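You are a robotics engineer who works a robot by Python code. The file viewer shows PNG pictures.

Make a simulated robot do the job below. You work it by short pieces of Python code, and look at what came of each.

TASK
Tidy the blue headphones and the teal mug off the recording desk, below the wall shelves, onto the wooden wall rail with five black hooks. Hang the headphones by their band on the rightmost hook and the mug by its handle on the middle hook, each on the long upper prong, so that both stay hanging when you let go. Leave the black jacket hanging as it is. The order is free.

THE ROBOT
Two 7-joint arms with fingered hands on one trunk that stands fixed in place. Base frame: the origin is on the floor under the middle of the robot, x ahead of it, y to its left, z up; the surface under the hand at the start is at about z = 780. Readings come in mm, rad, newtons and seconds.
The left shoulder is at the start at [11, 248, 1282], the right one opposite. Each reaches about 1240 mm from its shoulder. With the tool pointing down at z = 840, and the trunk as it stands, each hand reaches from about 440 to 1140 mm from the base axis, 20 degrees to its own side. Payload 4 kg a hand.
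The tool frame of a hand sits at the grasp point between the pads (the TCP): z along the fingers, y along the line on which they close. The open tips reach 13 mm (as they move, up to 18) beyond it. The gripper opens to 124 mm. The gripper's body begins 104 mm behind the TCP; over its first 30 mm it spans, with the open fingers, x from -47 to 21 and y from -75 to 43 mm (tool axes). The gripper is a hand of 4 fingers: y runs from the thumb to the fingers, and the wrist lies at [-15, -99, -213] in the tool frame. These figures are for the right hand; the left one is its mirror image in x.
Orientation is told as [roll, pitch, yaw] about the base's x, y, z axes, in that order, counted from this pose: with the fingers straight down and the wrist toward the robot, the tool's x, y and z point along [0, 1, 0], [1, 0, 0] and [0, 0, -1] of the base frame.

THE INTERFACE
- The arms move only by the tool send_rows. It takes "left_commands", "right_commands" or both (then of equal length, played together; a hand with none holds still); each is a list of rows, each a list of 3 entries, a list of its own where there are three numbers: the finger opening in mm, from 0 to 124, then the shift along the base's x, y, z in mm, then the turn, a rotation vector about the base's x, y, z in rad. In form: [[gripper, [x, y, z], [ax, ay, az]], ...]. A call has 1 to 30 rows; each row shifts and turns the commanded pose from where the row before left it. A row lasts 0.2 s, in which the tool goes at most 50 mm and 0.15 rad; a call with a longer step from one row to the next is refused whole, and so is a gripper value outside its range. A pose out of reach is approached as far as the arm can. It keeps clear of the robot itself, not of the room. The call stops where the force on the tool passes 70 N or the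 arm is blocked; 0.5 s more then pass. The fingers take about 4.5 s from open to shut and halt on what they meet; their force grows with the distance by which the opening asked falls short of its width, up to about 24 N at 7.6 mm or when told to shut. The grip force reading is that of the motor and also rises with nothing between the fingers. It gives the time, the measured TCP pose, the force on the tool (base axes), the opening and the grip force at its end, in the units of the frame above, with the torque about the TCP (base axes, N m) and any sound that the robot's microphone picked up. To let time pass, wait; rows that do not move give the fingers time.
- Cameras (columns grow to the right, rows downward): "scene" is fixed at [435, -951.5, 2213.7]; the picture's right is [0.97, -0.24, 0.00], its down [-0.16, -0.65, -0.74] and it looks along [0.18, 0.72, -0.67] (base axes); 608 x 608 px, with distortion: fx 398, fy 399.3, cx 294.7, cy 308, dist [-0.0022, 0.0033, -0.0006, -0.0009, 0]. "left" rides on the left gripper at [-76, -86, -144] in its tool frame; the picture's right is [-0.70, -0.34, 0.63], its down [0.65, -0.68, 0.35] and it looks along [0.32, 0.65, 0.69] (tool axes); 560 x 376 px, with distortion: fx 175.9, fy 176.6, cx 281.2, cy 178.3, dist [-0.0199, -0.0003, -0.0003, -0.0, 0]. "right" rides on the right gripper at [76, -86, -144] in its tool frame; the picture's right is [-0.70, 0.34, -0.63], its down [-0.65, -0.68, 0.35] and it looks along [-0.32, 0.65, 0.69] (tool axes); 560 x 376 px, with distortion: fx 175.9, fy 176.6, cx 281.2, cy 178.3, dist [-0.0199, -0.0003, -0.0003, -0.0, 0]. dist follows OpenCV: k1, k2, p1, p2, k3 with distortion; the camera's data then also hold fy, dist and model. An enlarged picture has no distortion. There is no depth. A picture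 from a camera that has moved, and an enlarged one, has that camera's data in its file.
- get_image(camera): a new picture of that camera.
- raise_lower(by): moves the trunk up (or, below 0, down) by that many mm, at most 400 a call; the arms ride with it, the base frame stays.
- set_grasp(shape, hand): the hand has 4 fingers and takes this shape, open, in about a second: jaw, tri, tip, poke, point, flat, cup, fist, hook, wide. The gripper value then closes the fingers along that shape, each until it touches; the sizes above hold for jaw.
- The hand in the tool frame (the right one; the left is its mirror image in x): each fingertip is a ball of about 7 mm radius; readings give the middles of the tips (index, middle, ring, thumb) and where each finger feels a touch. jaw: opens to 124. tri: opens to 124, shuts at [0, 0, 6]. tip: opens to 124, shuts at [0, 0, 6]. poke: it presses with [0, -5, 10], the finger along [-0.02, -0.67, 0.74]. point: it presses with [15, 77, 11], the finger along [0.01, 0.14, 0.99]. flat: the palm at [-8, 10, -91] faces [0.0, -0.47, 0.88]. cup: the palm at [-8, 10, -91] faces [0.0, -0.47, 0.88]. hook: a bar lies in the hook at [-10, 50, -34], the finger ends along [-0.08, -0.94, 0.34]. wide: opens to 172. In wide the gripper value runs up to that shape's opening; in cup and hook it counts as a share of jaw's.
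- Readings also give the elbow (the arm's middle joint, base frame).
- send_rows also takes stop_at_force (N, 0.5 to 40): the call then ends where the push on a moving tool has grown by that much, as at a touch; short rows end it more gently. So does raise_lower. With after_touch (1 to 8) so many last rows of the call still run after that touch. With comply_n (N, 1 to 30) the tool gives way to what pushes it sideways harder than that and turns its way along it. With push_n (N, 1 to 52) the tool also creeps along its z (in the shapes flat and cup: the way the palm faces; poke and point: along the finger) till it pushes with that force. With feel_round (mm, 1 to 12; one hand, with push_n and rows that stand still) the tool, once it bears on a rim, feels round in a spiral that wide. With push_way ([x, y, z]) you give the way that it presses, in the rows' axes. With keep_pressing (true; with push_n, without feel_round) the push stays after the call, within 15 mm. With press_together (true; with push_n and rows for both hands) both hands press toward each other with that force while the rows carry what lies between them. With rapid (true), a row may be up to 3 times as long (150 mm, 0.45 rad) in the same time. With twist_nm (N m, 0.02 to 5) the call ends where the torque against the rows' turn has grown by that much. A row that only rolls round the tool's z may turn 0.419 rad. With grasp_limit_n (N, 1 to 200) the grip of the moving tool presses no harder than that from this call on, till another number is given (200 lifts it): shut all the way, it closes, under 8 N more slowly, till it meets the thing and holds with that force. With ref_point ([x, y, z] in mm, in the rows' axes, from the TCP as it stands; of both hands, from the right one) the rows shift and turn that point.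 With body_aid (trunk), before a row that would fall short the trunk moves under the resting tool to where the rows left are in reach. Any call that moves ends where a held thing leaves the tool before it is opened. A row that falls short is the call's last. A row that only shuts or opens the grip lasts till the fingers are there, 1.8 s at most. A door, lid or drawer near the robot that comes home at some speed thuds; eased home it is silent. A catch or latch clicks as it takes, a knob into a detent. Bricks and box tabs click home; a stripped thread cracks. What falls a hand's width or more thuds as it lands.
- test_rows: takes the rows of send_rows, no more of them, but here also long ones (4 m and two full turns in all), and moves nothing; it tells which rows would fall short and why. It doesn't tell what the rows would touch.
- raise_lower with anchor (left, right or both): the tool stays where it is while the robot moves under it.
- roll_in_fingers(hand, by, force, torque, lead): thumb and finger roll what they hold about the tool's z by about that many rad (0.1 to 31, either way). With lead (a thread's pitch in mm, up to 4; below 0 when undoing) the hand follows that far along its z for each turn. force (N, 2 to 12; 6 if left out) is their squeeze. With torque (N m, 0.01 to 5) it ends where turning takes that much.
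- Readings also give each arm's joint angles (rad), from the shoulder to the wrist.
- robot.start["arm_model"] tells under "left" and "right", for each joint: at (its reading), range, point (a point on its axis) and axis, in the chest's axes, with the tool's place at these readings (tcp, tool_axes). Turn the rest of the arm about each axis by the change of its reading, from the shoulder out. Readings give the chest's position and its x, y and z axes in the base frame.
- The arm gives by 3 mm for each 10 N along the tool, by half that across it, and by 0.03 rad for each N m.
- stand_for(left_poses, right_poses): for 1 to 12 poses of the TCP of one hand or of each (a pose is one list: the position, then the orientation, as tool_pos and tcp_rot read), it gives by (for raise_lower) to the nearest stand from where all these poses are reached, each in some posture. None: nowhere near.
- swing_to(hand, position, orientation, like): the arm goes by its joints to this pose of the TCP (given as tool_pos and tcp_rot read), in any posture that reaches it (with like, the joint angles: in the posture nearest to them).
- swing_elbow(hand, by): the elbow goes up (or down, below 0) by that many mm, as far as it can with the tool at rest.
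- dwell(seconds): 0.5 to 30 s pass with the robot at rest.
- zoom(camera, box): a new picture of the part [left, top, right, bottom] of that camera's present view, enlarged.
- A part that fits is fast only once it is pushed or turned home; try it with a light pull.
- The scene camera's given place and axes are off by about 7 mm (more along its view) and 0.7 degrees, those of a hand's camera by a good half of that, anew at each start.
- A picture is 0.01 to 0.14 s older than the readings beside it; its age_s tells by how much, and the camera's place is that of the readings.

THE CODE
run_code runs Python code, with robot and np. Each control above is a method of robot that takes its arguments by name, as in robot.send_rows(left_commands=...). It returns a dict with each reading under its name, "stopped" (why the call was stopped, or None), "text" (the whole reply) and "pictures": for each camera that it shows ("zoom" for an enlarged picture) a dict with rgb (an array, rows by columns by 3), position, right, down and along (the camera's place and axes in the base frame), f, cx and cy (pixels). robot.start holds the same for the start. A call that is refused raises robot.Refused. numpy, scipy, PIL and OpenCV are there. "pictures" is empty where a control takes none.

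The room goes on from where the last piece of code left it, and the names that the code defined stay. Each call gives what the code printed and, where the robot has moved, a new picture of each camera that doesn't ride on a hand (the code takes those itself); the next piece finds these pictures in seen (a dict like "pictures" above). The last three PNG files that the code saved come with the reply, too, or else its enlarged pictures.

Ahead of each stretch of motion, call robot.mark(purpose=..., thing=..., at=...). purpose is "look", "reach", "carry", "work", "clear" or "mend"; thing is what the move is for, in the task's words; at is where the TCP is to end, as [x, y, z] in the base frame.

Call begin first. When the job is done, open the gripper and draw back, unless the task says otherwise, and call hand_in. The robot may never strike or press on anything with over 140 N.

Request:
begin()

```text
The code runs in /workdir/runs/start0.
clock: 0.0
left_tool_pos: [594.6, 218.8, 1909.7]
left_tcp_rot: [0.001, 0.003, 0.0]
left_ft_force: [-0.5, -0.2, 0.3]
left_torque: [0.0, 0.01, -0.03]
left_width: 123.5
left_gripper_force: 0.0
left_shape: jaw
left_fingertips: [[-7.8, 69.4, 5.0], [8.9, 68.9, 5.6], [25.7, 70.5, 0.0], [-0.7, -68.4, 0.8]]
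left_joint angles: [2.573, 0.298, -1.379, 0.663, 1.55, -2.014, 0.391]
left_elbow: [280.1, 368.3, 1711.6]
right_tool_pos: [558.4, -300.9, 1904.8]
right_tcp_rot: [0.002, -0.001, -0.001]
right_ft_force: [-0.6, -0.3, 0.3]
right_torque: [0.01, -0.03, -0.02]
right_width: 123.5
right_gripper_force: 0.1
right_shape: jaw
right_fingertips: [[8.2, 68.9, 4.8], [-9.0, 69.1, 4.8], [-25.8, 70.0, -0.9], [0.7, -69.0, 1.1]]
right_joint angles: [2.63, 0.45, -1.482, 0.796, 1.656, -2.014, 0.382]
right_elbow: [247.9, -443.5, 1706.7]
trunk travel left (down, up): [-437.0, 41.0]
chest position: [-24.1, -0.9, 1280.1]
chest axes: [[1.0, -0.0004, -0.0084], [0.0004, 1.0, 0.0006], [0.0084, -0.0006, 1.0]]
at 0 s; pictures: scene
```

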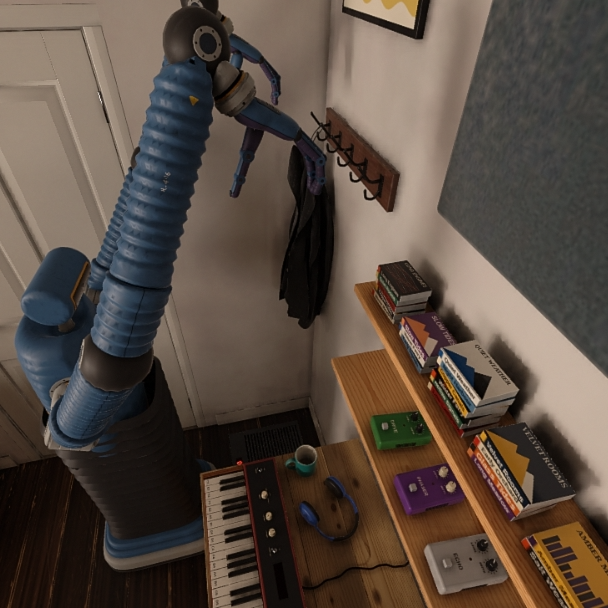

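```python
from PIL import Image
import cv2
def save(p,name): Image.fromarray(p['rgb']).save(name)
print(robot.start.keys())
print(robot.start['arm_model'])
s=robot.start['pictures']['scene']
print({k:v for k,v in s.items() if k!='rgb'})
z1=robot.zoom(camera='scene',box=[270,430,390,550])['pictures']['zoom']; save(z1,'z1.png')
z2=robot.zoom(camera='scene',box=[295,100,415,220])['pictures']['zoom']; save(z2,'z2.png')
print({k:v for k,v in z1.items() if k!='rgb'}, z1['rgb'].shape)
```

```text
dict_keys(['stopped', 'text', 'clock', 'left_tool_pos', 'left_tcp_rot', 'left_ft_force', 'left_torque', 'left_width', 'left_gripper_force', 'left_shape', 'left_fingertips', 'left_joint angles', 'left_elbow', 'right_tool_pos', 'right_tcp_rot', 'right_ft_force', 'right_torque', 'right_width', 'right_gripper_force', 'right_shape', 'right_fingertips', 'right_joint angles', 'right_elbow', 'trunk travel left (down, up)', 'chest position', 'chest axes', 'pictures', 'arm_model'])
{'left': {'at': [2.57244, 0.2988, -1.37846, 0.6627, 1.5502, -2.01376, 0.39148], 'range': [[-1.15192, 2.96706], [-0.40143, 2.56563], [-2.56563, 2.56563], [0.03491, 2.51327], [-2.86234, 2.86234], [-2.00713, 2.00713], [-3.00197, 3.00197]], 'point': [[35.5, 163.5, 1.9], [35.5, 248.8, 1.9], [115.3, 294.9, 127.7], [301.5, 367.9, 434.0], [374.6, 348.7, 572.7], [505.1, 236.2, 849.9], [538.7, 236.2, 806.4]], 'axis': [[0.0, -1.0, 0.0006], [-0.8443, 0.0003, 0.5359], [-0.5121, -0.2949, -0.8067], [0.8589, -0.183, -0.4784], [-0.3997, 0.3445, -0.8494], [-0.3026, -0.9243, -0.2325], [-0.6104, 0.0006, 0.7921]], 'slides': [False, False, False, False, False, False, False], 'tcp': [606.5, 221.1, 637.8], 'tool_axes': [[0.0003, 1.0, -0.0005], [0.9999, -0.0003, 0.0109], [0.0109, -0.0005, -0.9999]]}, 'right': {'at': [2.63004, 0.44995, -1.48213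, 0.79552, 1.65632, -2.01359, 0.38223], 'range': [[-1.15192, 2.96706], [-0.40143, 2.56563], [-2.56563, 2.56563], [0.03491, 2.51327], [-2.86234, 2.86234], [-2.00713, 2.00713], [-3.00197, 3.00197]], 'point': [[35.4, -162.0, 2.1], [35.4, -247.3, 2.2], [103.8, -315.0, 125.0], [268.1, -440.3, 426.8], [337.9, -422.9, 567.4], [469.0, -313.0, 845.3], [502.6, -313.0, 801.8]], 'axis': [[0.0, -1.0, 0.0006], [0.8737, -0.0003, -0.4864], [0.438, -0.4344, 0.787], [-0.889, -0.0794, 0.451], [0.4019, 0.3367, 0.8515], [0.2946, -0.928, 0.228], [0.6112, -0.0004, -0.7915]], 'slides': [False, False, False, False, False, False, False], 'tcp': [570.6, -298.1, 633.3], 'tool_axes': [[0.0007, 1.0, 0.0], [0.9999, -0.0007, 0.0117], [0.0117, 0.0, -0.9999]]}}
{'position': array([ 435. , -951.5, 2213.7]), 'right': array([ 0.9712, -0.2383,  0.    ]), 'down': array([-0.1593, -0.6494, -0.7436]), 'along': array([ 0.1772,  0.7222, -0.6686]), 'f': 398.0, 'cx': 294.7, 'cy': 308.0, 'fy': 399.3, 'dist': array([-0.0022,  0.0033, -0.0006, -0.0009,  0.    ]), 'model': 'radial', 'age_s': 0.129}
{'position': array([ 435. , -951.5, 2213.7]), 'right': array([ 0.9712, -0.2383,  0.    ]), 'down': array([-0.1593, -0.6494, -0.7436]), 'along': array([ 0.1772,  0.7222, -0.6686]), 'f': 2012.5, 'cx': 124.7, 'cy': -614.7, 'age_s': 0.129} (608, 608, 3)
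at 0 s; pictures: z1.png, z2.png
```

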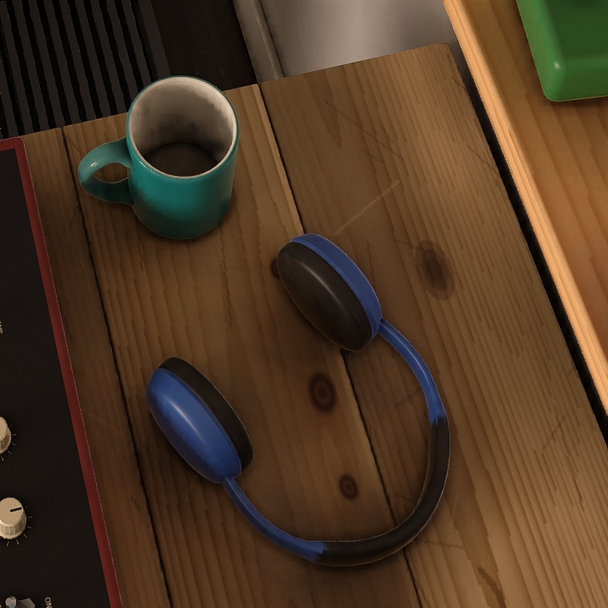

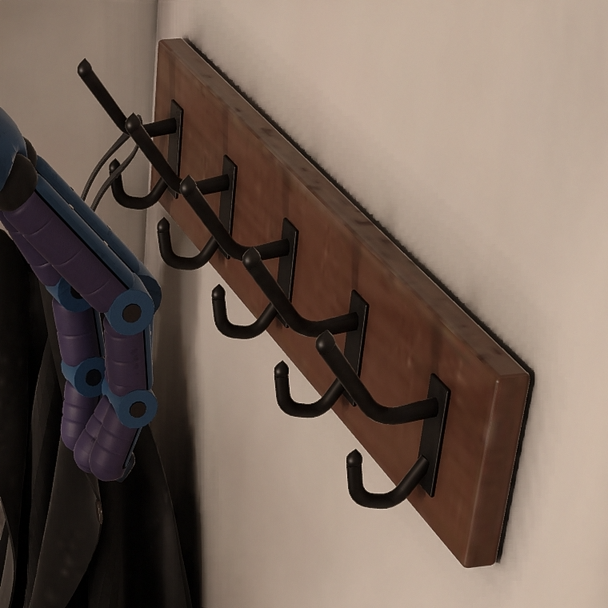

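```python
l0=robot.get_image(camera='left')['pictures']['left']; save(l0,'l0.png')
r0=robot.get_image(camera='right')['pictures']['right']; save(r0,'r0.png')
print({k:v for k,v in l0.items() if k!='rgb'})
print({k:v for k,v in r0.items() if k!='rgb'})
```

```text
{'position': array([ 508. ,  143.2, 2054.3]), 'right': array([-0.338 , -0.6951, -0.6344]), 'down': array([-0.6808,  0.6461, -0.3452]), 'along': array([ 0.6498,  0.3152, -0.6916]), 'f': 175.9, 'cx': 281.2, 'cy': 178.3, 'fy': 176.6, 'dist': array([-0.0199, -0.0003, -0.0003, -0.    ,  0.    ]), 'model': 'radial', 'age_s': 0.118}
{'position': array([ 472.1, -223.3, 2048.7]), 'right': array([ 0.3361, -0.6967,  0.6337]), 'down': array([-0.6821, -0.644 , -0.3463]), 'along': array([ 0.6495, -0.3158, -0.6918]), 'f': 175.9, 'cx': 281.2, 'cy': 178.3, 'fy': 176.6, 'dist': array([-0.0199, -0.0003, -0.0003, -0.    ,  0.    ]), 'model': 'radial', 'age_s': 0.116}
at 0 s; pictures: l0.png, r0.png
```

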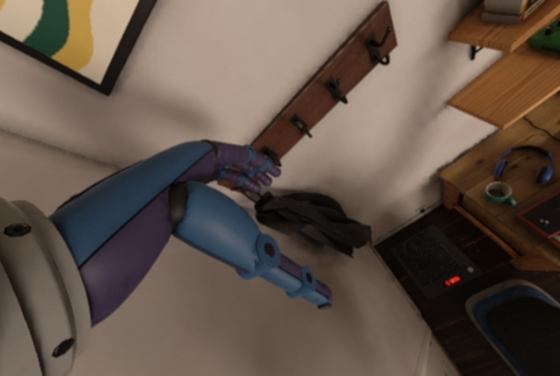

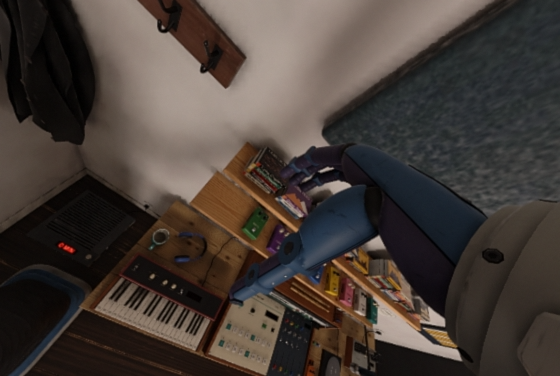

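```python
def zoom(cam,box,name):
    p=robot.zoom(camera=cam,box=box)['pictures']['zoom']; save(p,name); return p
zl1=zoom('left',[280,0,420,140],'zl1.png')
zr1=zoom('right',[140,0,260,100],'zr1.png')
zr2=zoom('right',[135,205,225,285],'zr2.png')
for p in (zl1,zr1,zr2): print({k:v for k,v in p.items() if k!='rgb'}, p['rgb'].shape)
```

```text
{'position': array([ 508. ,  143.2, 2054.3]), 'right': array([-0.338 , -0.6951, -0.6344]), 'down': array([-0.6808,  0.6461, -0.3452]), 'along': array([ 0.6498,  0.3152, -0.6916]), 'f': 453.1, 'cx': 96.1, 'cy': 473.8, 'age_s': 0.118} (375, 560, 3)
{'position': array([ 472.1, -223.3, 2048.7]), 'right': array([ 0.3361, -0.6967,  0.6337]), 'down': array([-0.6821, -0.644 , -0.3463]), 'along': array([ 0.6495, -0.3158, -0.6918]), 'f': 624.4, 'cx': 577.6, 'cy': 653.4, 'age_s': 0.116} (375, 560, 3)
{'position': array([ 472.1, -223.3, 2048.7]), 'right': array([ 0.3361, -0.6967,  0.6337]), 'down': array([-0.6821, -0.644 , -0.3463]), 'along': array([ 0.6495, -0.3158, -0.6918]), 'f': 804.6, 'cx': 750.7, 'cy': -122.2, 'age_s': 0.116} (375, 560, 3)
at 0 s; pictures: zl1.png, zr1.png, zr2.png
```

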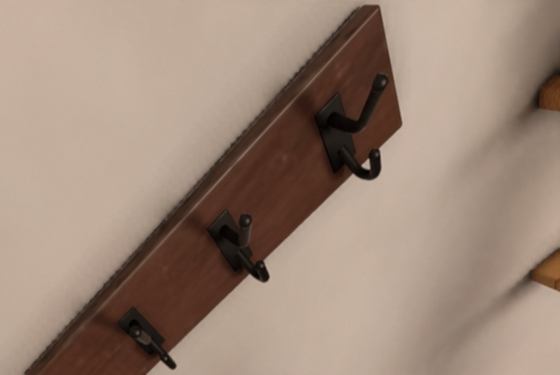

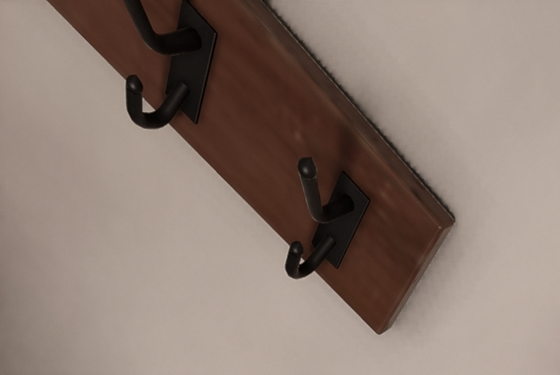

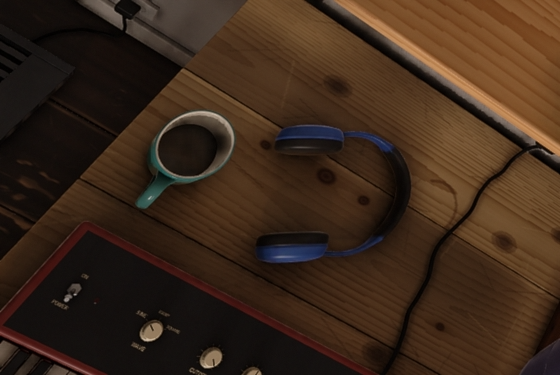

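```python
zr3=zoom('right',[142,222,178,252],'zr3.png')
z3=zoom('scene',[280,438,324,482],'z3.png')
zl3=zoom('left',[475,140,560,210],'zl3.png')
```

```text
at 0 s; pictures: zr3.png, z3.png, zl3.png
```

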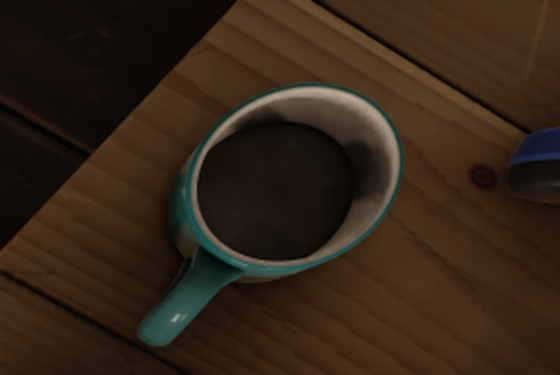

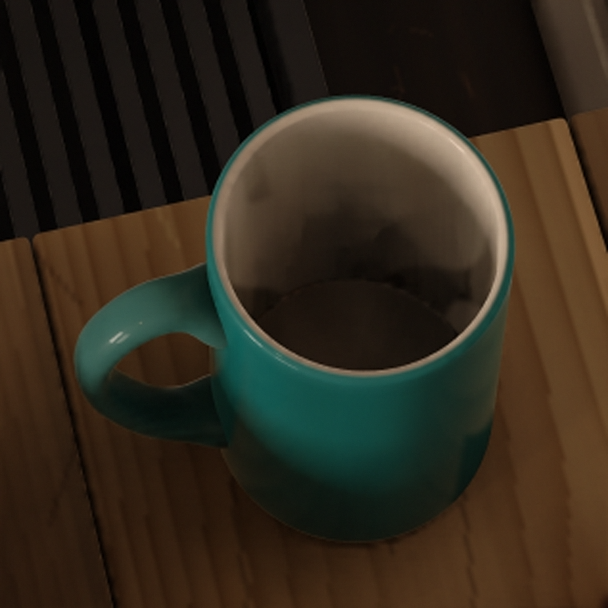

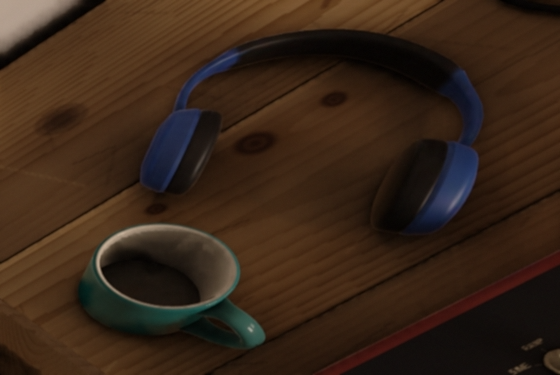

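```python
from scipy.spatial.transform import Rotation as Rot
from scipy.optimize import least_squares
np.set_printoptions(precision=3,suppress=True,linewidth=150)
def camR(p):
    R=np.array([p['right'],p['down'],p['along']],float).T
    U,S,Vt=np.linalg.svd(R); return U@Vt
def ray(p,uv,d=None):
    f=p['f']; fy=p.get('fy',f)
    if 'dist' in p:
        K=np.array([[f,0,p['cx']],[0,fy,p['cy']],[0,0,1]])
        x,y=cv2.undistortPoints(np.array([[uv]],float),K,np.array(p['dist'],float))[0,0]
    else: x,y=(uv[0]-p['cx'])/f,(uv[1]-p['cy'])/fy
    R=camR(p); o=np.array(p['position'],float)
    if d is not None:
        o=o+R@d[:3]; R=R@Rot.from_rotvec(d[3:]).as_matrix()
    v=R@np.array([x,y,1.]); return o,v/np.linalg.norm(v)
def proj(p,X,d=None):
    R=camR(p); o=np.array(p['position'],float)
    if d is not None:
        o=o+R@d[:3]; R=R@Rot.from_rotvec(d[3:]).as_matrix()
    c=(np.asarray(X,float)-o)@R
    x=c[...,0]/c[...,2]; y=c[...,1]/c[...,2]
    if 'dist' in p:
        k1,k2,p1,p2,k3=p['dist']; r2=x*x+y*y; s=1+k1*r2+k2*r2*r2+k3*r2**3
        x,y=x*s+2*p1*x*y+p2*(r2+2*x*x), y*s+p1*(r2+2*y*y)+2*p2*x*y
    return np.stack([p['f']*x+p['cx'],p.get('fy',p['f'])*y+p['cy']],-1)
def tri(obs):
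    A=np.zeros((3,3));b=np.zeros(3);rs=[ray(*o) for o in obs]
    for o,v in rs:
        M=np.eye(3)-np.outer(v,v);A+=M;b+=M@o
    X=np.linalg.solve(A,b)
    return X,[round(float(np.linalg.norm(np.cross(X-o,v))),1) for o,v in rs]
F={
'kA':[('s',z1,(321,392)),('r',zr2,(325,176)),('l',zl3,(256,142))],
'kB':[('s',z1,(347,486)),('r',zr2,(363,200)),('l',zl3,(334,99))],
'kC':[('s',z1,(433,268)),('r',zr2,(336,86)),('l',zl3,(59,119))],
'kD':[('r',zr3,(482,176)),('l',zl3,(155,209))],
'seam1':[('s',z3,(566,118)),('r',zr2,(182,68))],
'seam2':[('s',z3,(31,236)),('r',zr2,(78,178))],
'h5u':[('s',z2,(324,341)),('l',zl1,(380,81)),('r',zr1,(307,167))],
'h5l':[('s',z2,(354,458)),('l',zl1,(375,155)),('r',zr1,(296,248))],
'h4u':[('s',z2,(251,256)),('l',zl1,(246,220))],
'h4l':[('s',z2,(281,369)),('l',zl1,(259,265)),('r',zr1,(133,83))],
'h3u':[('s',z2,(188,186)),('l',zl1,(136,331))],
'railBR':[('s',z2,(467,567)),('l',zl1,(402,125)),('r',zr1,(379,334))],
'railTR':[('s',z2,(497,377)),('l',zl1,(378,6)),('r',zr1,(442,228))],
}
for k,o in F.items(): print(k,*tri([(p,uv) for c,p,uv in o]))
```

```text
kA [ 705.436 -430.787  768.875] [3.6, 9.1, 5.5]
kB [ 704.016 -492.464  768.04 ] [3.7, 9.6, 6.0]
kC [ 810.827 -367.203  766.679] [3.3, 7.9, 4.6]
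kD [ 700.702 -338.492  776.07 ] [7.0, 7.0]
seam1 [ 731.421 -197.663  762.206] [4.5, 4.5]
seam2 [ 575.4   -198.13   765.231] [4.9, 4.9]
h5u [ 816.318  -61.026 1817.021] [0.4, 0.3, 0.0]
h5l [ 839.481  -60.514 1753.559] [0.2, 1.0, 0.9]
h4u [ 817.054   50.325 1816.845] [0.5, 0.5]
h4l [ 840.855   51.228 1753.491] [0.3, 0.1, 0.2]
h3u [ 818.765  161.953 1816.19 ] [0.2, 0.2]
railBR [ 883.926 -114.987 1716.005] [0.7, 1.0, 1.6]
railTR [ 883.105 -114.673 1814.424] [0.3, 0.3, 0.3]
at 0 s; pictures: none, as the robot has not moved
```

```python
z4=zoom('scene',[300,240,500,440],'z4.png')
zr4=zoom('right',[160,130,310,230],'zr4.png')
zl4=zoom('left',[420,0,560,200],'zl4.png')
```

```text
at 0 s; pictures: z4.png, zr4.png, zl4.png
```

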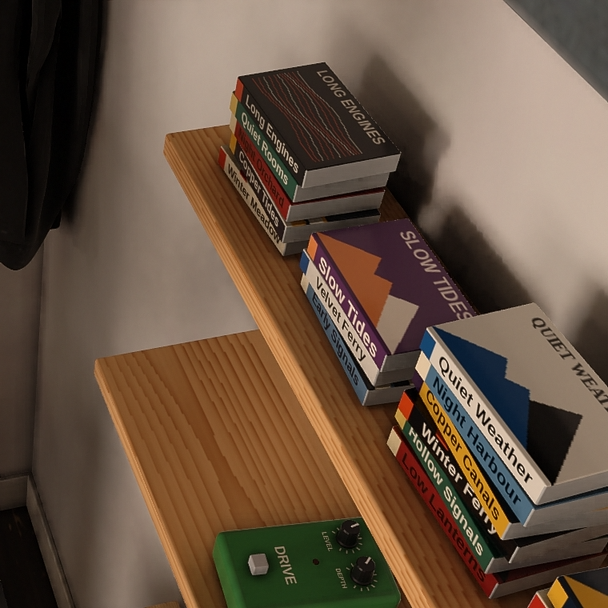

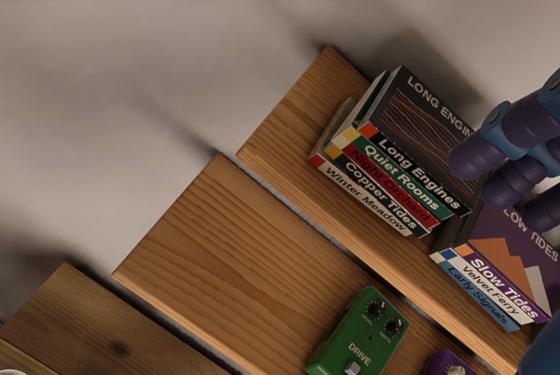

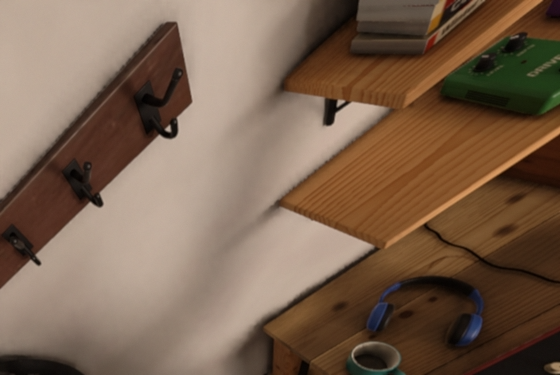

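```python
F.update({
'shLoF':[('s',z4,(96,361)),('r',zr4,(112,274)),('l',zl4,(386,243))],
'shLoB':[('r',zr4,(218,152)),('l',zl4,(280,201))],
'shUpF':[('s',z4,(165,135)),('r',zr4,(237,154)),('l',zl4,(405,96))],
'shUpB':[('r',zr4,(329,45)),('l',zl4,(284,82))],
'deskB':[('s',z1,(447,43)),('r',zr4,(64,261)),('l',zl4,(264,326))],
'bookTFL':[('s',z4,(238,77)),('r',zr4,(368,121))],
'bookTBL':[('s',z4,(326,62)),('r',zr4,(402,65))],
'knob1':[('s',z4,(349,527)),('r',zr4,(375,308)),('l',zl4,(487,60))],
'knob2':[('s',z4,(365,565)),('r',zr4,(394,326)),('l',zl4,(520,39))],
})
def bundle(F,extra=None,sig=1.5):
    keys=list(F); X0=np.array([tri([(p,uv) for c,p,uv in F[k]])[0] for k in keys])
    ci={'s':0,'l':1,'r':2}
    pri=np.array([[5,5,8,.009,.009,.009],[3,3,4,.005,.005,.005],[3,3,4,.005,.005,.005]])
    def res(x):
        D=x[:18].reshape(3,6)*pri; X=x[18:].reshape(-1,3); r=list(x[:18])
        for k,Xk in zip(keys,X):
            for c,p,uv in F[k]: r+=list((proj(p,Xk,D[ci[c]])-uv)/sig)
        if extra: r+=list(extra(dict(zip(keys,X)),dict(zip('slr',D))))
        return np.array(r)
    s=least_squares(res,np.r_[np.zeros(18),X0.ravel()],loss='soft_l1')
    return dict(zip('slr',s.x[:18].reshape(3,6)*pri)),dict(zip(keys,s.x[18:].reshape(-1,3))),s
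def extra(X,D):
    zs=np.array([X[k][2] for k in ('kA','kB','kC','kD','seam1','seam2','deskB')])
    return list((zs-zs.mean())/1)+[(zs.mean()-780)/5,(X['h5u'][2]-X['h3u'][2])/.5,(X['h5u'][2]-X['h4u'][2])/.5,(X['shLoF'][2]-X['shLoB'][2]),(X['shUpF'][2]-X['shUpB'][2])]
D,X,s=bundle(F,extra)
print(D,s.cost)
for k in X: print(k,X[k],[np.round(proj(p,X[k],D[c])-uv,1).tolist() for c,p,uv in F[k]])
z5=zoom('scene',[350,158,394,202],'z5.png')
z6=zoom('scene',[190,40,350,200],'z6.png')
```

```text
{'s': array([-0.876,  0.525,  4.128,  0.004,  0.   , -0.003]), 'l': array([ 2.024, -0.955,  0.086,  0.001, -0.003, -0.003]), 'r': array([ 0.335, -2.08 , -4.788, -0.006, -0.001,  0.   ])} 18.842199929920366
kA [ 704.395 -428.449  778.099] [[0.6, 0.4], [-0.4, 0.7], [-0.3, 0.6]]
kB [ 702.889 -489.433  777.851] [[0.6, 0.0], [-1.3, 0.7], [0.0, -0.1]]
kC [ 809.062 -364.921  777.626] [[0.5, -0.4], [-0.4, -0.3], [0.8, 0.1]]
kD [ 700.342 -339.507  777.658] [[-0.6, -0.2], [0.3, -1.7]]
seam1 [ 727.218 -198.585  777.699] [[-0.2, -0.1], [1.0, -0.3]]
seam2 [ 572.779 -197.808  777.814] [[-0.1, 0.0], [0.1, -0.4]]
h5u [ 814.143  -60.026 1819.605] [[0.4, -0.8], [0.8, 0.4], [-0.1, -0.0]]
h5l [ 837.53   -59.522 1756.454] [[-0.1, -0.0], [-0.6, -0.5], [-0.2, 0.4]]
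h4u [ 814.723   50.442 1819.7  ] [[-0.3, 0.9], [-0.8, -0.4]]
h4l [ 838.146   51.238 1756.797] [[0.0, 0.1], [0.4, 0.4], [0.2, -0.3]]
h3u [ 815.571  160.59  1819.604] [[-0.0, 0.0], [-0.0, -0.0]]
railBR [ 881.888 -113.857 1718.771] [[0.2, -0.5], [-0.2, 0.0], [-0.4, 0.9]]
railTR [ 880.848 -113.395 1816.796] [[0.7, 0.4], [1.1, -0.1], [-0.9, -1.2]]
shLoF [ 714.027 -250.107 1352.641] [[-1.2, 0.2], [1.5, -1.5], [0.4, 1.1]]
shLoB [ 896.809 -250.378 1352.691] [[-0.4, 0.9], [-1.2, -0.9]]
shUpF [ 754.38  -249.39  1612.822] [[-1.1, 0.7], [3.1, -6.2], [0.9, 2.3]]
shUpB [ 898.391 -250.916 1612.785] [[-0.8, 0.6], [-1.0, -1.9]]
deskB [ 880.968 -199.971  777.764] [[0.0, -0.2], [0.4, 0.8], [-0.4, 0.4]]
bookTFL [ 783.439 -300.125 1701.033] [[0.6, -0.6], [-0.5, 0.7]]
bookTBL [ 853.057 -297.778 1700.696] [[-0.1, 0.1], [0.1, -0.1]]
knob1 [ 835.216 -501.209 1407.954] [[-0.6, 0.0], [2.3, 0.1], [-0.3, 0.5]]
knob2 [ 831.29  -534.659 1408.646] [[-0.9, 0.1], [2.8, 0.8], [-1.3, -0.2]]
at 0 s; pictures: z5.png, z6.png
```

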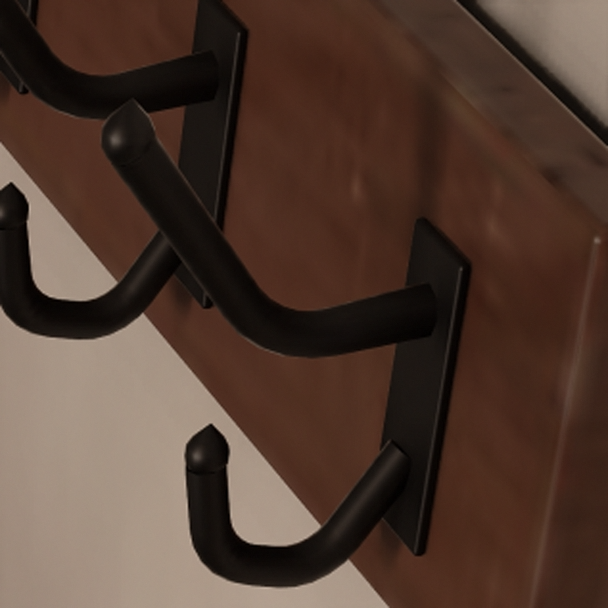

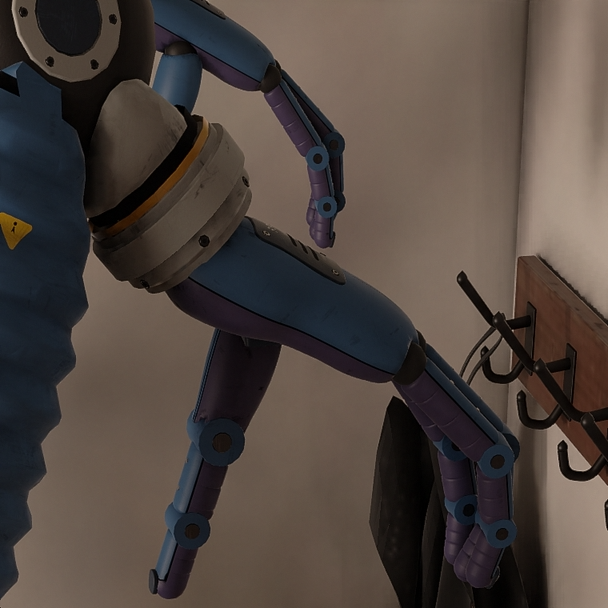

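```python
def hit(p,uv,n,c,d=None):
    o,v=ray(p,uv,d); n=np.array(n,float); return o+v*((c-o@n)/(v@n))
for uv in [(130,137),(200,240),(250,308),(275,327),(310,334),(370,322),(428,310),(207,452),(210,520),(235,558),(280,567),(330,545),(395,460)]:
    print(uv,hit(z5,uv,[0,1,0],-60,D['s']))
print('mm/px',np.linalg.norm(X['h5u']-z5['position'])/z5['f'], (X['h5u']-z5['position'])@z5['along']/z5['f'])
# mug rim fit
rim={'s':(z3,[(360,96),(300,108),(240,155),(207,235),(225,310),(285,365),(360,380),(440,362),(495,305),(515,235),(495,160),(440,112)]),
'r':(zr3,[(318,83),(260,95),(210,135),(186,200),(205,252),(265,278),(335,258),(385,210),(404,155),(380,105)]),
'l':(zl3,[(160,224),(110,236),(92,260),(115,294),(175,310),(225,297),(241,270),(215,237)])}
def rres(x):
    r=[]
    for c,(p,uvs) in rim.items():
        for uv in uvs:
            P=hit(p,uv,[0,0,1],x[2],D[c]); r.append(np.linalg.norm(P[:2]-x[:2])-x[3])
    return r
s=least_squares(rres,[660,-280,875,41]); print(s.x,np.round(s.fun,1))
mugrim=s.x
for uv in [(350,542),(300,533),(250,495),(420,527),(470,482)]:
    P=hit(z3,uv,[0,0,1],781,D['s']); print(P,np.linalg.norm(P[:2]-mugrim[:2]))
for zz in (820,830,840):
  print(zz,hit(zr3,(150,343),[0,0,1],zz,D['r']),hit(z3,(75,370),[0,0,1],zz,D['s']),hit(zl3,(260,342),[0,0,1],zz,D['l']))
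z7=zoom('scene',[294,470,368,544],'z7.png')
zr5=zoom('right',[168,225,212,268],'zr5.png')
```

```text
(130, 137) [ 815.174  -60.    1817.787]
(200, 240) [ 830.954  -60.    1797.365]
(250, 308) [ 842.412  -60.    1783.424]
(275, 327) [ 847.839  -60.    1779.246]
(310, 334) [ 854.963  -60.    1777.169]
(370, 322) [ 866.56  -60.   1778.27]
(428, 310) [ 877.787  -60.    1779.414]
(207, 452) [ 837.588  -60.    1756.102]
(210, 520) [ 839.951  -60.    1742.338]
(235, 558) [ 846.03   -60.    1733.991]
(280, 567) [ 855.463  -60.    1731.079]
(330, 545) [ 865.062  -60.    1734.452]
(395, 460) [ 875.76   -60.    1750.336]
mm/px 0.19028457791867112 0.17730401493747805
[ 645.966 -268.205  873.571   39.865] [-0.2 -0.8 -1.7 -0.6  0.1 -0.2 -1.3 -0.6 -0.6  0.7  2.3  1.7 -0.  -0.9 -1.8 -0.8  1.6  2.7  0.6 -0.5  1.3  1.2 -2.3 -1.2  0.6  0.5  0.6  0.6  0.2
 -1.1]
[ 636.301 -303.637  781.   ] 36.726111458205985
[ 624.015 -298.163  781.   ] 37.13895033133682
[ 613.617 -285.012  781.   ] 36.45435832002282
[ 655.426 -304.087  781.   ] 37.10743698561274
[ 671.683 -295.387  781.   ] 37.41935333664953
820 [ 572.548 -270.5    820.   ] [ 571.999 -259.417  820.   ] [ 571.333 -275.328  820.   ]
830 [ 571.72  -270.096  830.   ] [ 571.013 -264.373  830.   ] [ 570.82 -271.95  830.  ]
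840 [ 570.893 -269.692  840.   ] [ 570.026 -269.33   840.   ] [ 570.307 -268.573  840.   ]
at 0 s; pictures: z7.png, zr5.png
```

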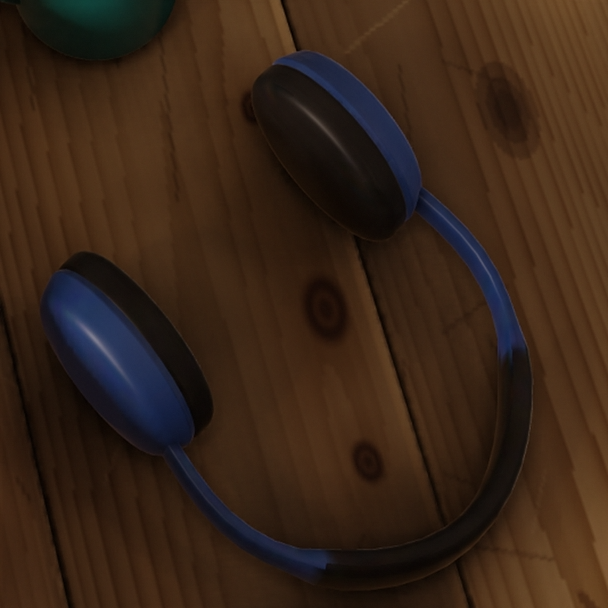

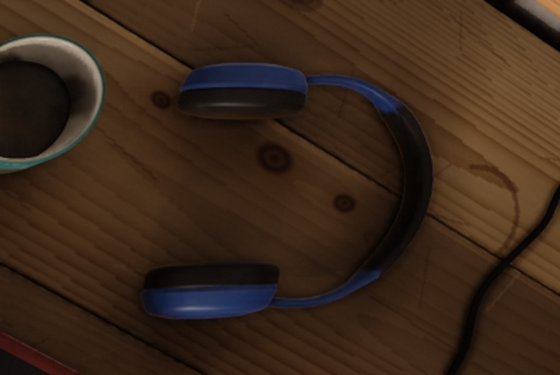

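```python
print('handle width',[hit(zr3,uv,[0,0,1],855,D['r']) for uv in [(163,293),(197,316),(140,325),(170,345)]])
print('outer far edge',[hit(z3,uv,[0,1,0],-262,D['s']) for uv in [(205,266),(160,276),(120,293),(88,325)]])
print('inner top near',[hit(z3,uv,[0,1,0],-275,D['s']) for uv in [(210,345),(180,333),(150,340),(120,357)]])
print('inner bottom far',[hit(z3,uv,[0,1,0],-262,D['s']) for uv in [(118,367),(145,384),(175,387),(208,374)]])
print('outer bottom near',[hit(z3,uv,[0,1,0],-275,D['s']) for uv in [(80,390),(110,420),(160,439),(220,447)]])
HP={'nearJ':((170,452),(273,302)),'farJ':((420,198),(307,79)),'nearPad':((325,562),(370,272)),'farPad':((513,352),(393,107)),
'nearEnd':((55,272),(142,290)),'farEnd':((275,66),(180,89))}
for k,(a,b) in HP.items(): print(k,*tri([(z7,a,D['s']),(zr5,b,D['r'])]))
def ortho(p,d,z,x0=560,x1=820,y0=-580,y1=-320,sc=2.3):
    xs=np.arange(x0,x1,1/sc); ys=np.arange(y1,y0,-1/sc)
    G=np.stack([*np.meshgrid(xs,ys),np.full((len(ys),len(xs)),z)],-1)
    uv=proj(p,G,d).astype(np.float32)
    im=cv2.remap(p['rgb'],uv[...,0],uv[...,1],cv2.INTER_LINEAR)
    im=(255*(im/255.)**0.6).astype(np.uint8)
    for x in range(x0,x1,20):
        cv2.line(im,(int((x-x0)*sc),0),(int((x-x0)*sc),8),(255,255,0)); cv2.putText(im,str(x),(int((x-x0)*sc)-10,20),0,.35,(255,255,0))
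    for y in range(y0,y1,20):
        cv2.putText(im,str(y),(10,int((y1-y)*sc)+3),0,.35,(255,255,0))
        for x in range(x0,x1,20): cv2.circle(im,(int((x-x0)*sc),int((y1-y)*sc)),1,(255,255,0))
    return im
Image.fromarray(np.hstack([ortho(zr5,D['r'],812),ortho(z7,D['s'],812)])).save('o.png')
```

```text
handle width [array([ 587.158, -259.629,  855.   ]), array([ 585.861, -276.421,  855.   ]), array([ 573.467, -261.198,  855.   ]), array([ 572.365, -275.799,  855.   ])]
outer far edge [array([ 606.582, -262.   ,  864.633]), array([ 594.575, -262.   ,  864.78 ]), array([ 583.903, -262.   ,  860.671]), array([ 575.247, -262.   ,  847.681])]
inner top near [array([ 604.806, -275.   ,  848.145]), array([ 596.787, -275.   ,  858.201]), array([ 588.823, -275.   ,  858.157]), array([ 580.837, -275.   ,  852.823])]
inner bottom far [array([ 583.075, -262.   ,  821.455]), array([ 590.347, -262.   ,  808.749]), array([ 598.547, -262.   ,  803.254]), array([ 607.599, -262.   ,  806.205])]
outer bottom near [array([ 570.083, -275.   ,  840.164]), array([ 577.906, -275.   ,  820.16 ]), array([ 591.35 , -275.   ,  803.257]), array([ 607.779, -275.   ,  790.914])]
nearJ [ 621.983 -480.775  817.254] [1.7, 1.7]
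farJ [ 751.864 -408.661  815.498] [1.4, 1.4]
nearPad [ 670.338 -529.724  804.564] [0.1, 0.1]
farPad [ 769.408 -473.997  808.18 ] [0.7, 0.7]
nearEnd [ 592.876 -403.761  820.248] [0.2, 0.2]
farEnd [ 705.692 -342.08   819.641] [1.2, 1.2]
at 0 s; pictures: o.png
```

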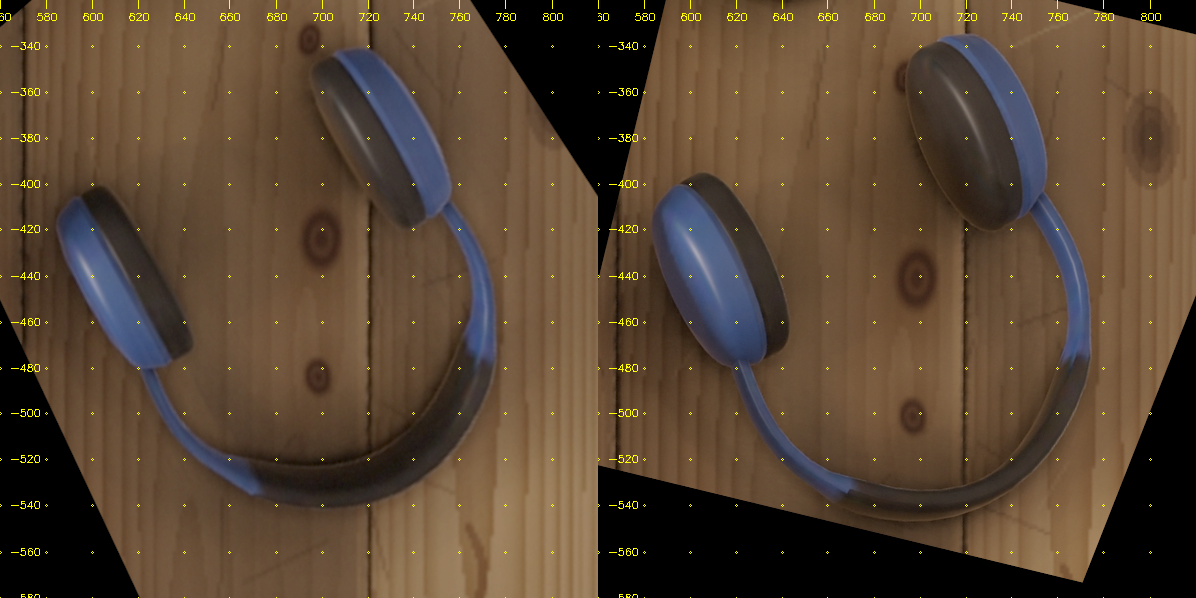

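```python
z8=zoom('scene',[170,420,350,600],'z8.png')
zr6=zoom('right',[60,220,290,376],'zr6.png')
print('kb back corner',tri([(z1,(22,140),D['s']),(zr2,(84,222),D['r'])]))
R0=np.array([[0,1,0],[1,0,0],[0,0,-1.]]).T
def rpy2R(r): return Rot.from_euler('xyz',r).as_matrix()@R0
def R2rpy(R): return Rot.from_matrix(R@R0.T).as_euler('xyz')
def Rz(a): return Rot.from_rotvec([0,0,np.radians(a)]).as_matrix()
def Ry(a): return Rot.from_rotvec([0,np.radians(a),0]).as_matrix()
def Rx(a): return Rot.from_rotvec([np.radians(a),0,0]).as_matrix()
st=robot.start
def pose(h): return np.array(st[h+'_tool_pos'],float),rpy2R(st[h+'_tcp_rot'])
def longrows(p,R,wps,g=80):
    rows=[]
    for q,Q in wps:
        rows.append([g,(np.array(q,float)-p).tolist(),Rot.from_matrix(Q@R.T).as_rotvec().tolist()]); p=np.array(q,float);R=Q
    return rows
Rg=Rz(28.4)@R0; Rh=Ry(-90)@Rz(90)@R0
t=robot.test_rows(right_commands=longrows(*pose('right'),[((570,-430,1100),Rg),((617,-446,930),Rg),((617,-446,812),Rg),((600,-430,950),Rg),((620,-150,1400),Ry(-60)@Rz(70)@R0),((720,-124,1720),Rh),((840,-124,1660),Rh)]))
print(t)
def mugR(al):
    a=np.radians(181+al); z=np.array([np.cos(a),np.sin(a),0]); x=np.array([0,0,-1.]); return np.array([x,np.cross(z,x),z]).T
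def hangR(al,ph,th=52):
    al,ph,th=np.radians([al,ph,th]); u=np.array([np.sin(th),0,np.cos(th)]); p=np.array([-np.cos(th),0,np.sin(th)]); Y=np.array([0,1.,0])
    eh=np.cos(ph)*u-np.sin(ph)*Y; ea=np.sin(ph)*u+np.cos(ph)*Y
    z=np.cos(al)*eh-np.sin(al)*p; x=-ea; return np.array([x,np.cross(z,x),z]).T
Rm=mugR(40); Rmh=hangR(40,20)
t=robot.test_rows(left_commands=longrows(*pose('left'),[((620,100,1200),Rz(-60)@R0),((700,-200,900),Rm),((646,-268,830),Rm),((646,-250,950),Rm),((650,100,1400),Rz(100)@Rm),((730,160,1790),Rmh),((796,160,1741),Rmh)]))
print(t)
```

```text
kb back corner (array([ 535.857, -235.112,  843.584]), [0.7, 0.7])
{'stopped': None, 'text': 'every row is in reach\nright fingertips at the last pose, as now bent (base frame): [[843.0, -53.0, 1654.0], [843.0, -53.0, 1671.0], [838.0, -52.0, 1688.0], [839.0, -191.0, 1662.0]]', 'every row is in reach': '', 'right fingertips at the last pose, as now bent (base frame)': [[843.0, -53.0, 1654.0], [843.0, -53.0, 1671.0], [838.0, -52.0, 1688.0], [839.0, -191.0, 1662.0]], 'pictures': {}}
{'stopped': None, 'text': 'left hand would fall short: row 5, 6, 7 (row 5: joint 3, 5 at its end (1 is at the shoulder); short by 150.0 mm and 0.471 rad; another posture of the arm reaches the last pose; with body_aid the robot looks for a place from which the rows are in reach)\nleft fingertips at the last pose, as now bent (base frame): [[800.0, 183.0, 1676.0], [795.0, 167.0, 1673.0], [786.0, 152.0, 1668.0], [795.0, 146.0, 1809.0]]', 'left hand would fall short': 'row 5, 6, 7 (row 5: joint 3, 5 at its end (1 is at the shoulder); short by 150.0 mm and 0.471 rad; another posture of the arm reaches the last pose; with body_aid the robot looks for a place from which the rows are in reach)', 'left fingertips at the last pose, as now bent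 (base frame)': [[800.0, 183.0, 1676.0], [795.0, 167.0, 1673.0], [786.0, 152.0, 1668.0], [795.0, 146.0, 1809.0]], 'pictures': {}}
at 0 s; pictures: scene, z8.png, zr6.png
```

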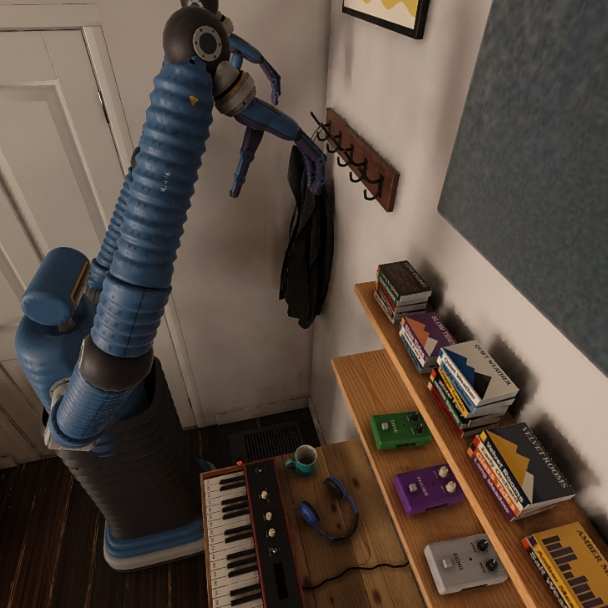

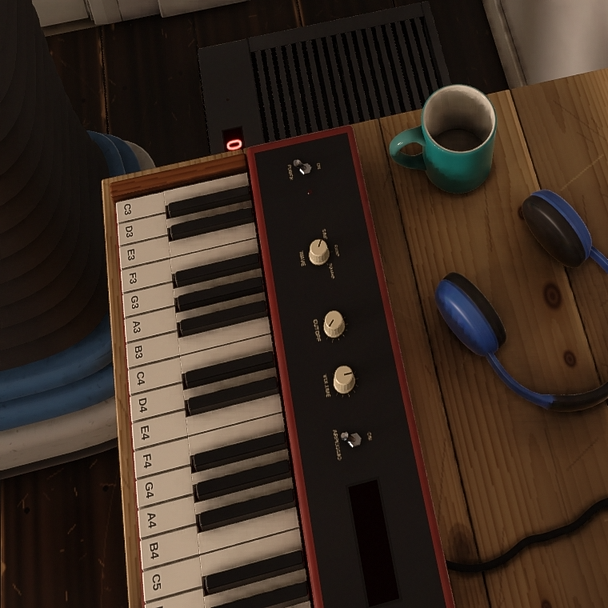

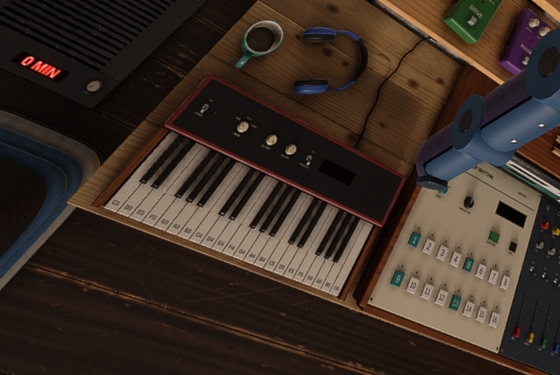

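```python
AM=robot.start['arm_model']
def fk(h,q,full=False):
    m=AM[h]; R=np.eye(3); t=np.zeros(3); pts=[];axs=[]
    for i in range(7):
        a=np.array(m['axis'][i]);a=a/np.linalg.norm(a); c=np.array(m['point'][i])
        pts.append(R@c+t); axs.append(R@a)
        Ri=cv2.Rodrigues(a*(q[i]-m['at'][i]))[0]; t=t+R@(c-Ri@c); R=R@Ri
    C=np.array(st['chest axes']).T; c0=np.array(st['chest position'])
    p=C@(R@np.array(m['tcp'])+t)+c0; Rt=C@R@np.array(m['tool_axes']).T
    if full: return p,Rt,np.array(pts)@C.T+c0,np.array(axs)@C.T
    return p,Rt
def ik(h,p,R,q0,it=60,lim=True):
    q=np.array(q0,float); rg=np.array(AM[h]['range'])
    for _ in range(it):
        pp,RR,pts,axs=fk(h,q,True)
        e=np.r_[(np.array(p)-pp)/300,cv2.Rodrigues(R@RR.T)[0].ravel()]
        if np.linalg.norm(e)<1e-3: break
        J=np.vstack([np.cross(axs,pp-pts).T/300,axs.T])
        dq=J.T@np.linalg.solve(J@J.T+0.003*np.eye(6),e); dq*=min(1,0.4/np.abs(dq).max())
        q=q+dq
        if lim: q=np.clip(q,rg[:,0],rg[:,1])
    return q,np.linalg.norm(e),pts[3]
rng=np.random.default_rng(0)
def sols(h,p,R,n=60):
    rg=np.array(AM[h]['range']); out=[]
    for i in range(n):
        q,e,el=ik(h,p,R,rng.uniform(rg[:,0],rg[:,1]))
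        if e<2e-3 and all(np.abs(q-o[0]).max()>.25 for o in out): out.append((q,el,np.minimum(q-rg[:,0],rg[:,1]-q).min()))
    out.sort(key=lambda o:(np.sign(o[0][5]),o[0][2]))
    for q,el,m in out: print(np.round(q,2),np.round(el),round(m,2))
print(fk('left',st['left_joint angles']))
print('grasp');sols('left',(646,-268,830),Rm)
print('hang');sols('left',(796,160,1741),Rmh)
print('R grasp');sols('right',(617,-446,812),Rg)
print('R hang');sols('right',(840,-124,1660),Rh)
```

```text
(array([ 587.525,  218.956, 1913.099]), array([[ 0.001,  1.   ,  0.003],
       [ 1.   , -0.001,  0.002],
       [ 0.002,  0.003, -1.   ]]))
grasp
[ 1.38 -0.04 -2.43  0.98 -2.19 -1.09 -0.95] [ 515.  204. 1152.] 0.14
[ 1.28  0.05 -2.18  0.98 -2.49 -0.99 -0.84] [ 504.  242. 1112.] 0.37
[ 1.16  0.11 -1.89  0.98 -2.86 -0.92 -0.68] [ 483.  270. 1060.] 0.0
[ 0.96  0.13 -1.47  0.98  2.86 -0.92 -0.41] [438. 280. 983.] 0.0
[ 0.79  0.08 -1.1   0.98  2.41 -1.01 -0.21] [392. 258. 925.] 0.45
[ 0.55 -0.17 -0.41  0.98  1.65 -1.35 -0.03] [306. 146. 864.] 0.23
[ 0.51 -0.4   0.05  0.98  1.19 -1.6  -0.06] [275.  46. 880.] 0.0
[ 1.25  0.07 -2.09  0.98  0.54  0.96  2.34] [ 499.  252. 1096.] 0.47
[ 1.01  0.13 -1.58  0.98 -0.12  0.91  2.66] [ 451.  281. 1004.] 0.34
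[ 0.86  0.11 -1.27  0.98 -0.53  0.96  2.85] [413. 271. 950.] 0.15
hang
[ 2.9   0.31 -2.57  1.41  2.37 -0.88 -2.91] [ 161.  388. 1761.] 0.0
[ 2.58  0.55 -1.94  1.41  1.79 -1.24 -2.69] [ 270.  492. 1663.] 0.32
[ 2.3   0.59 -1.48  1.41  1.49 -1.5  -2.67] [ 350.  505. 1583.] 0.33
[ 2.09  0.54 -1.15  1.41  1.28 -1.69 -2.7 ] [ 407.  487. 1524.] 0.3
[-0.73  2.56  1.47  1.41  1.61 -1.39 -2.67] [ 318.  505. 1616.] 0.01
[ 2.9   0.31 -2.57  1.41 -0.78  0.88  0.23] [ 162.  388. 1761.] 0.0
[ 2.6   0.54 -1.98  1.41 -1.33  1.22  0.45] [ 264.  489. 1669.] 0.37
[ 2.33  0.59 -1.54  1.41 -1.61  1.47  0.48] [ 340.  506. 1593.] 0.54
[ 2.02  0.51 -1.03  1.41 -1.95  1.76  0.41] [ 427.  474. 1502.] 0.25
[-0.82  2.55  1.62  1.41 -1.62  1.47  0.48] [ 343.  506. 1591.] 0.01
R grasp
[ 1.92  1.17 -2.57  1.91  1.02 -0.29  0.61] [ 230. -719. 1329.] 0.0
[ 1.33  1.31 -1.81  1.91  1.14 -0.51  0.3 ] [ 171. -742. 1232.] 0.61
[ 0.98  1.31 -1.4   1.91  1.14 -0.6   0.22] [ 152. -742. 1193.] 0.61
[-1.    2.3   0.11  1.91 -0.64 -0.16  2.53] [ 326. -632. 1439.] 0.15
[-1.01  2.25  0.16  1.91 -0.35 -0.14  2.2 ] [ 312. -649. 1426.] 0.14
[-1.14  2.03  0.46  1.91  0.91 -0.23  0.76] [ 247. -708. 1352.] 0.01
[ 0.56 -0.31  0.91  1.91  0.01 -1.88 -1.32] [ 298. -119.  866.] 0.1
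[ 1.92 -0.04  2.57  1.91 -1.04 -1.03 -2.58] [ 511. -248. 1431.] 0.0
[ 1.89  1.19 -2.52  1.91 -2.1   0.31 -2.58] [ 224. -722. 1320.] 0.05
[ 1.45  1.3  -1.96  1.91 -2.01  0.48 -2.81] [ 180. -740. 1247.] 0.19
[ 0.81  1.3  -1.2   1.91 -2.    0.64 -2.95] [ 143. -741. 1173.] 0.05
[ 0.11  0.9  -0.17  1.91 -2.13  1.12  3.  ] [  83. -651.  959.] 0.0
[-1.    2.57 -0.1   1.91  2.03  0.39  0.05] [ 396. -535. 1485.] 0.0
[-1.01  2.24  0.17  1.91  2.86  0.13 -1.02] [ 309. -652. 1423.] 0.0
[ 0.12  0.44  0.2   1.91 -2.37  1.5   2.68] [ 102. -474.  821.] 0.32
[-1.05  2.15  0.27  1.91 -2.74  0.14 -1.78] [ 282. -678. 1396.] 0.1
[-1.08  2.1   0.34  1.91 -2.48  0.17 -2.07] [ 269. -691. 1380.] 0.08
[ 1.92 -0.04  2.57  1.91  2.1   1.03  0.56] [ 511. -249. 1431.] 0.0
R hang
[ 2.65  0.59 -2.32  1.66  0.37 -0.07  0.45] [ 245. -517. 1662.] 0.24
[ 2.63  0.61 -2.29  1.66  0.65 -0.08  0.15] [ 251. -523. 1654.] 0.28
[ 2.42  0.71 -1.97  1.66  1.21 -0.26 -0.6 ] [ 298. -562. 1583.] 0.55
[ 1.54  0.5  -0.65  1.66  1.   -1.01 -1.2 ] [ 478. -479. 1295.] 0.86
[ 1.39 -0.31  0.27  1.66  0.37 -1.6  -1.91] [ 508.  -99. 1225.] 0.09
[-0.59  2.49  0.98  1.66  1.06 -0.15 -0.34] [ 269. -542. 1627.] 0.08
[-0.72  2.43  1.18  1.66  1.22 -0.26 -0.61] [ 298. -563. 1583.] 0.14
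[-1.15  2.4   1.79  1.66  1.19 -0.59 -0.9 ] [ 381. -573. 1453.] 0.0
[ 2.71  0.54 -2.42  1.66  2.54  0.08 -1.66] [ 231. -497. 1684.] 0.14
[ 2.69  0.56 -2.39  1.66  2.86  0.07 -2.  ] [ 236. -504. 1676.] 0.0
[ 2.66  0.59 -2.33  1.66 -2.86  0.07 -2.59] [ 244. -515. 1665.] 0.0
[ 2.63  0.61 -2.29  1.66 -2.48  0.08 -3.  ] [ 251. -523. 1654.] 0.0
[ 2.3   0.74 -1.79  1.66 -1.91  0.36  2.43] [ 322. -573. 1547.] 0.57
[ 1.68  0.62 -0.88  1.66 -2.06  0.85  2.06] [ 446. -528. 1350.] 0.81
[ 1.51  0.47 -0.59  1.66 -2.17  1.05  1.91] [ 486. -463. 1282.] 0.7
[ 1.36  0.06 -0.11  1.66 -2.45  1.39  1.58] [ 526. -276. 1207.] 0.41
[ 1.37 -0.22  0.17  1.66 -2.69  1.56  1.33] [ 517. -142. 1213.] 0.18
[-0.49  2.55  0.81  1.66 -2.86  0.07 -2.59] [ 244. -515. 1665.] 0.0
[-0.55  2.51  0.91  1.66 -2.24  0.11  3.  ] [ 259. -532. 1642.] 0.0
at 0 s; pictures: none, as the robot has not moved
```

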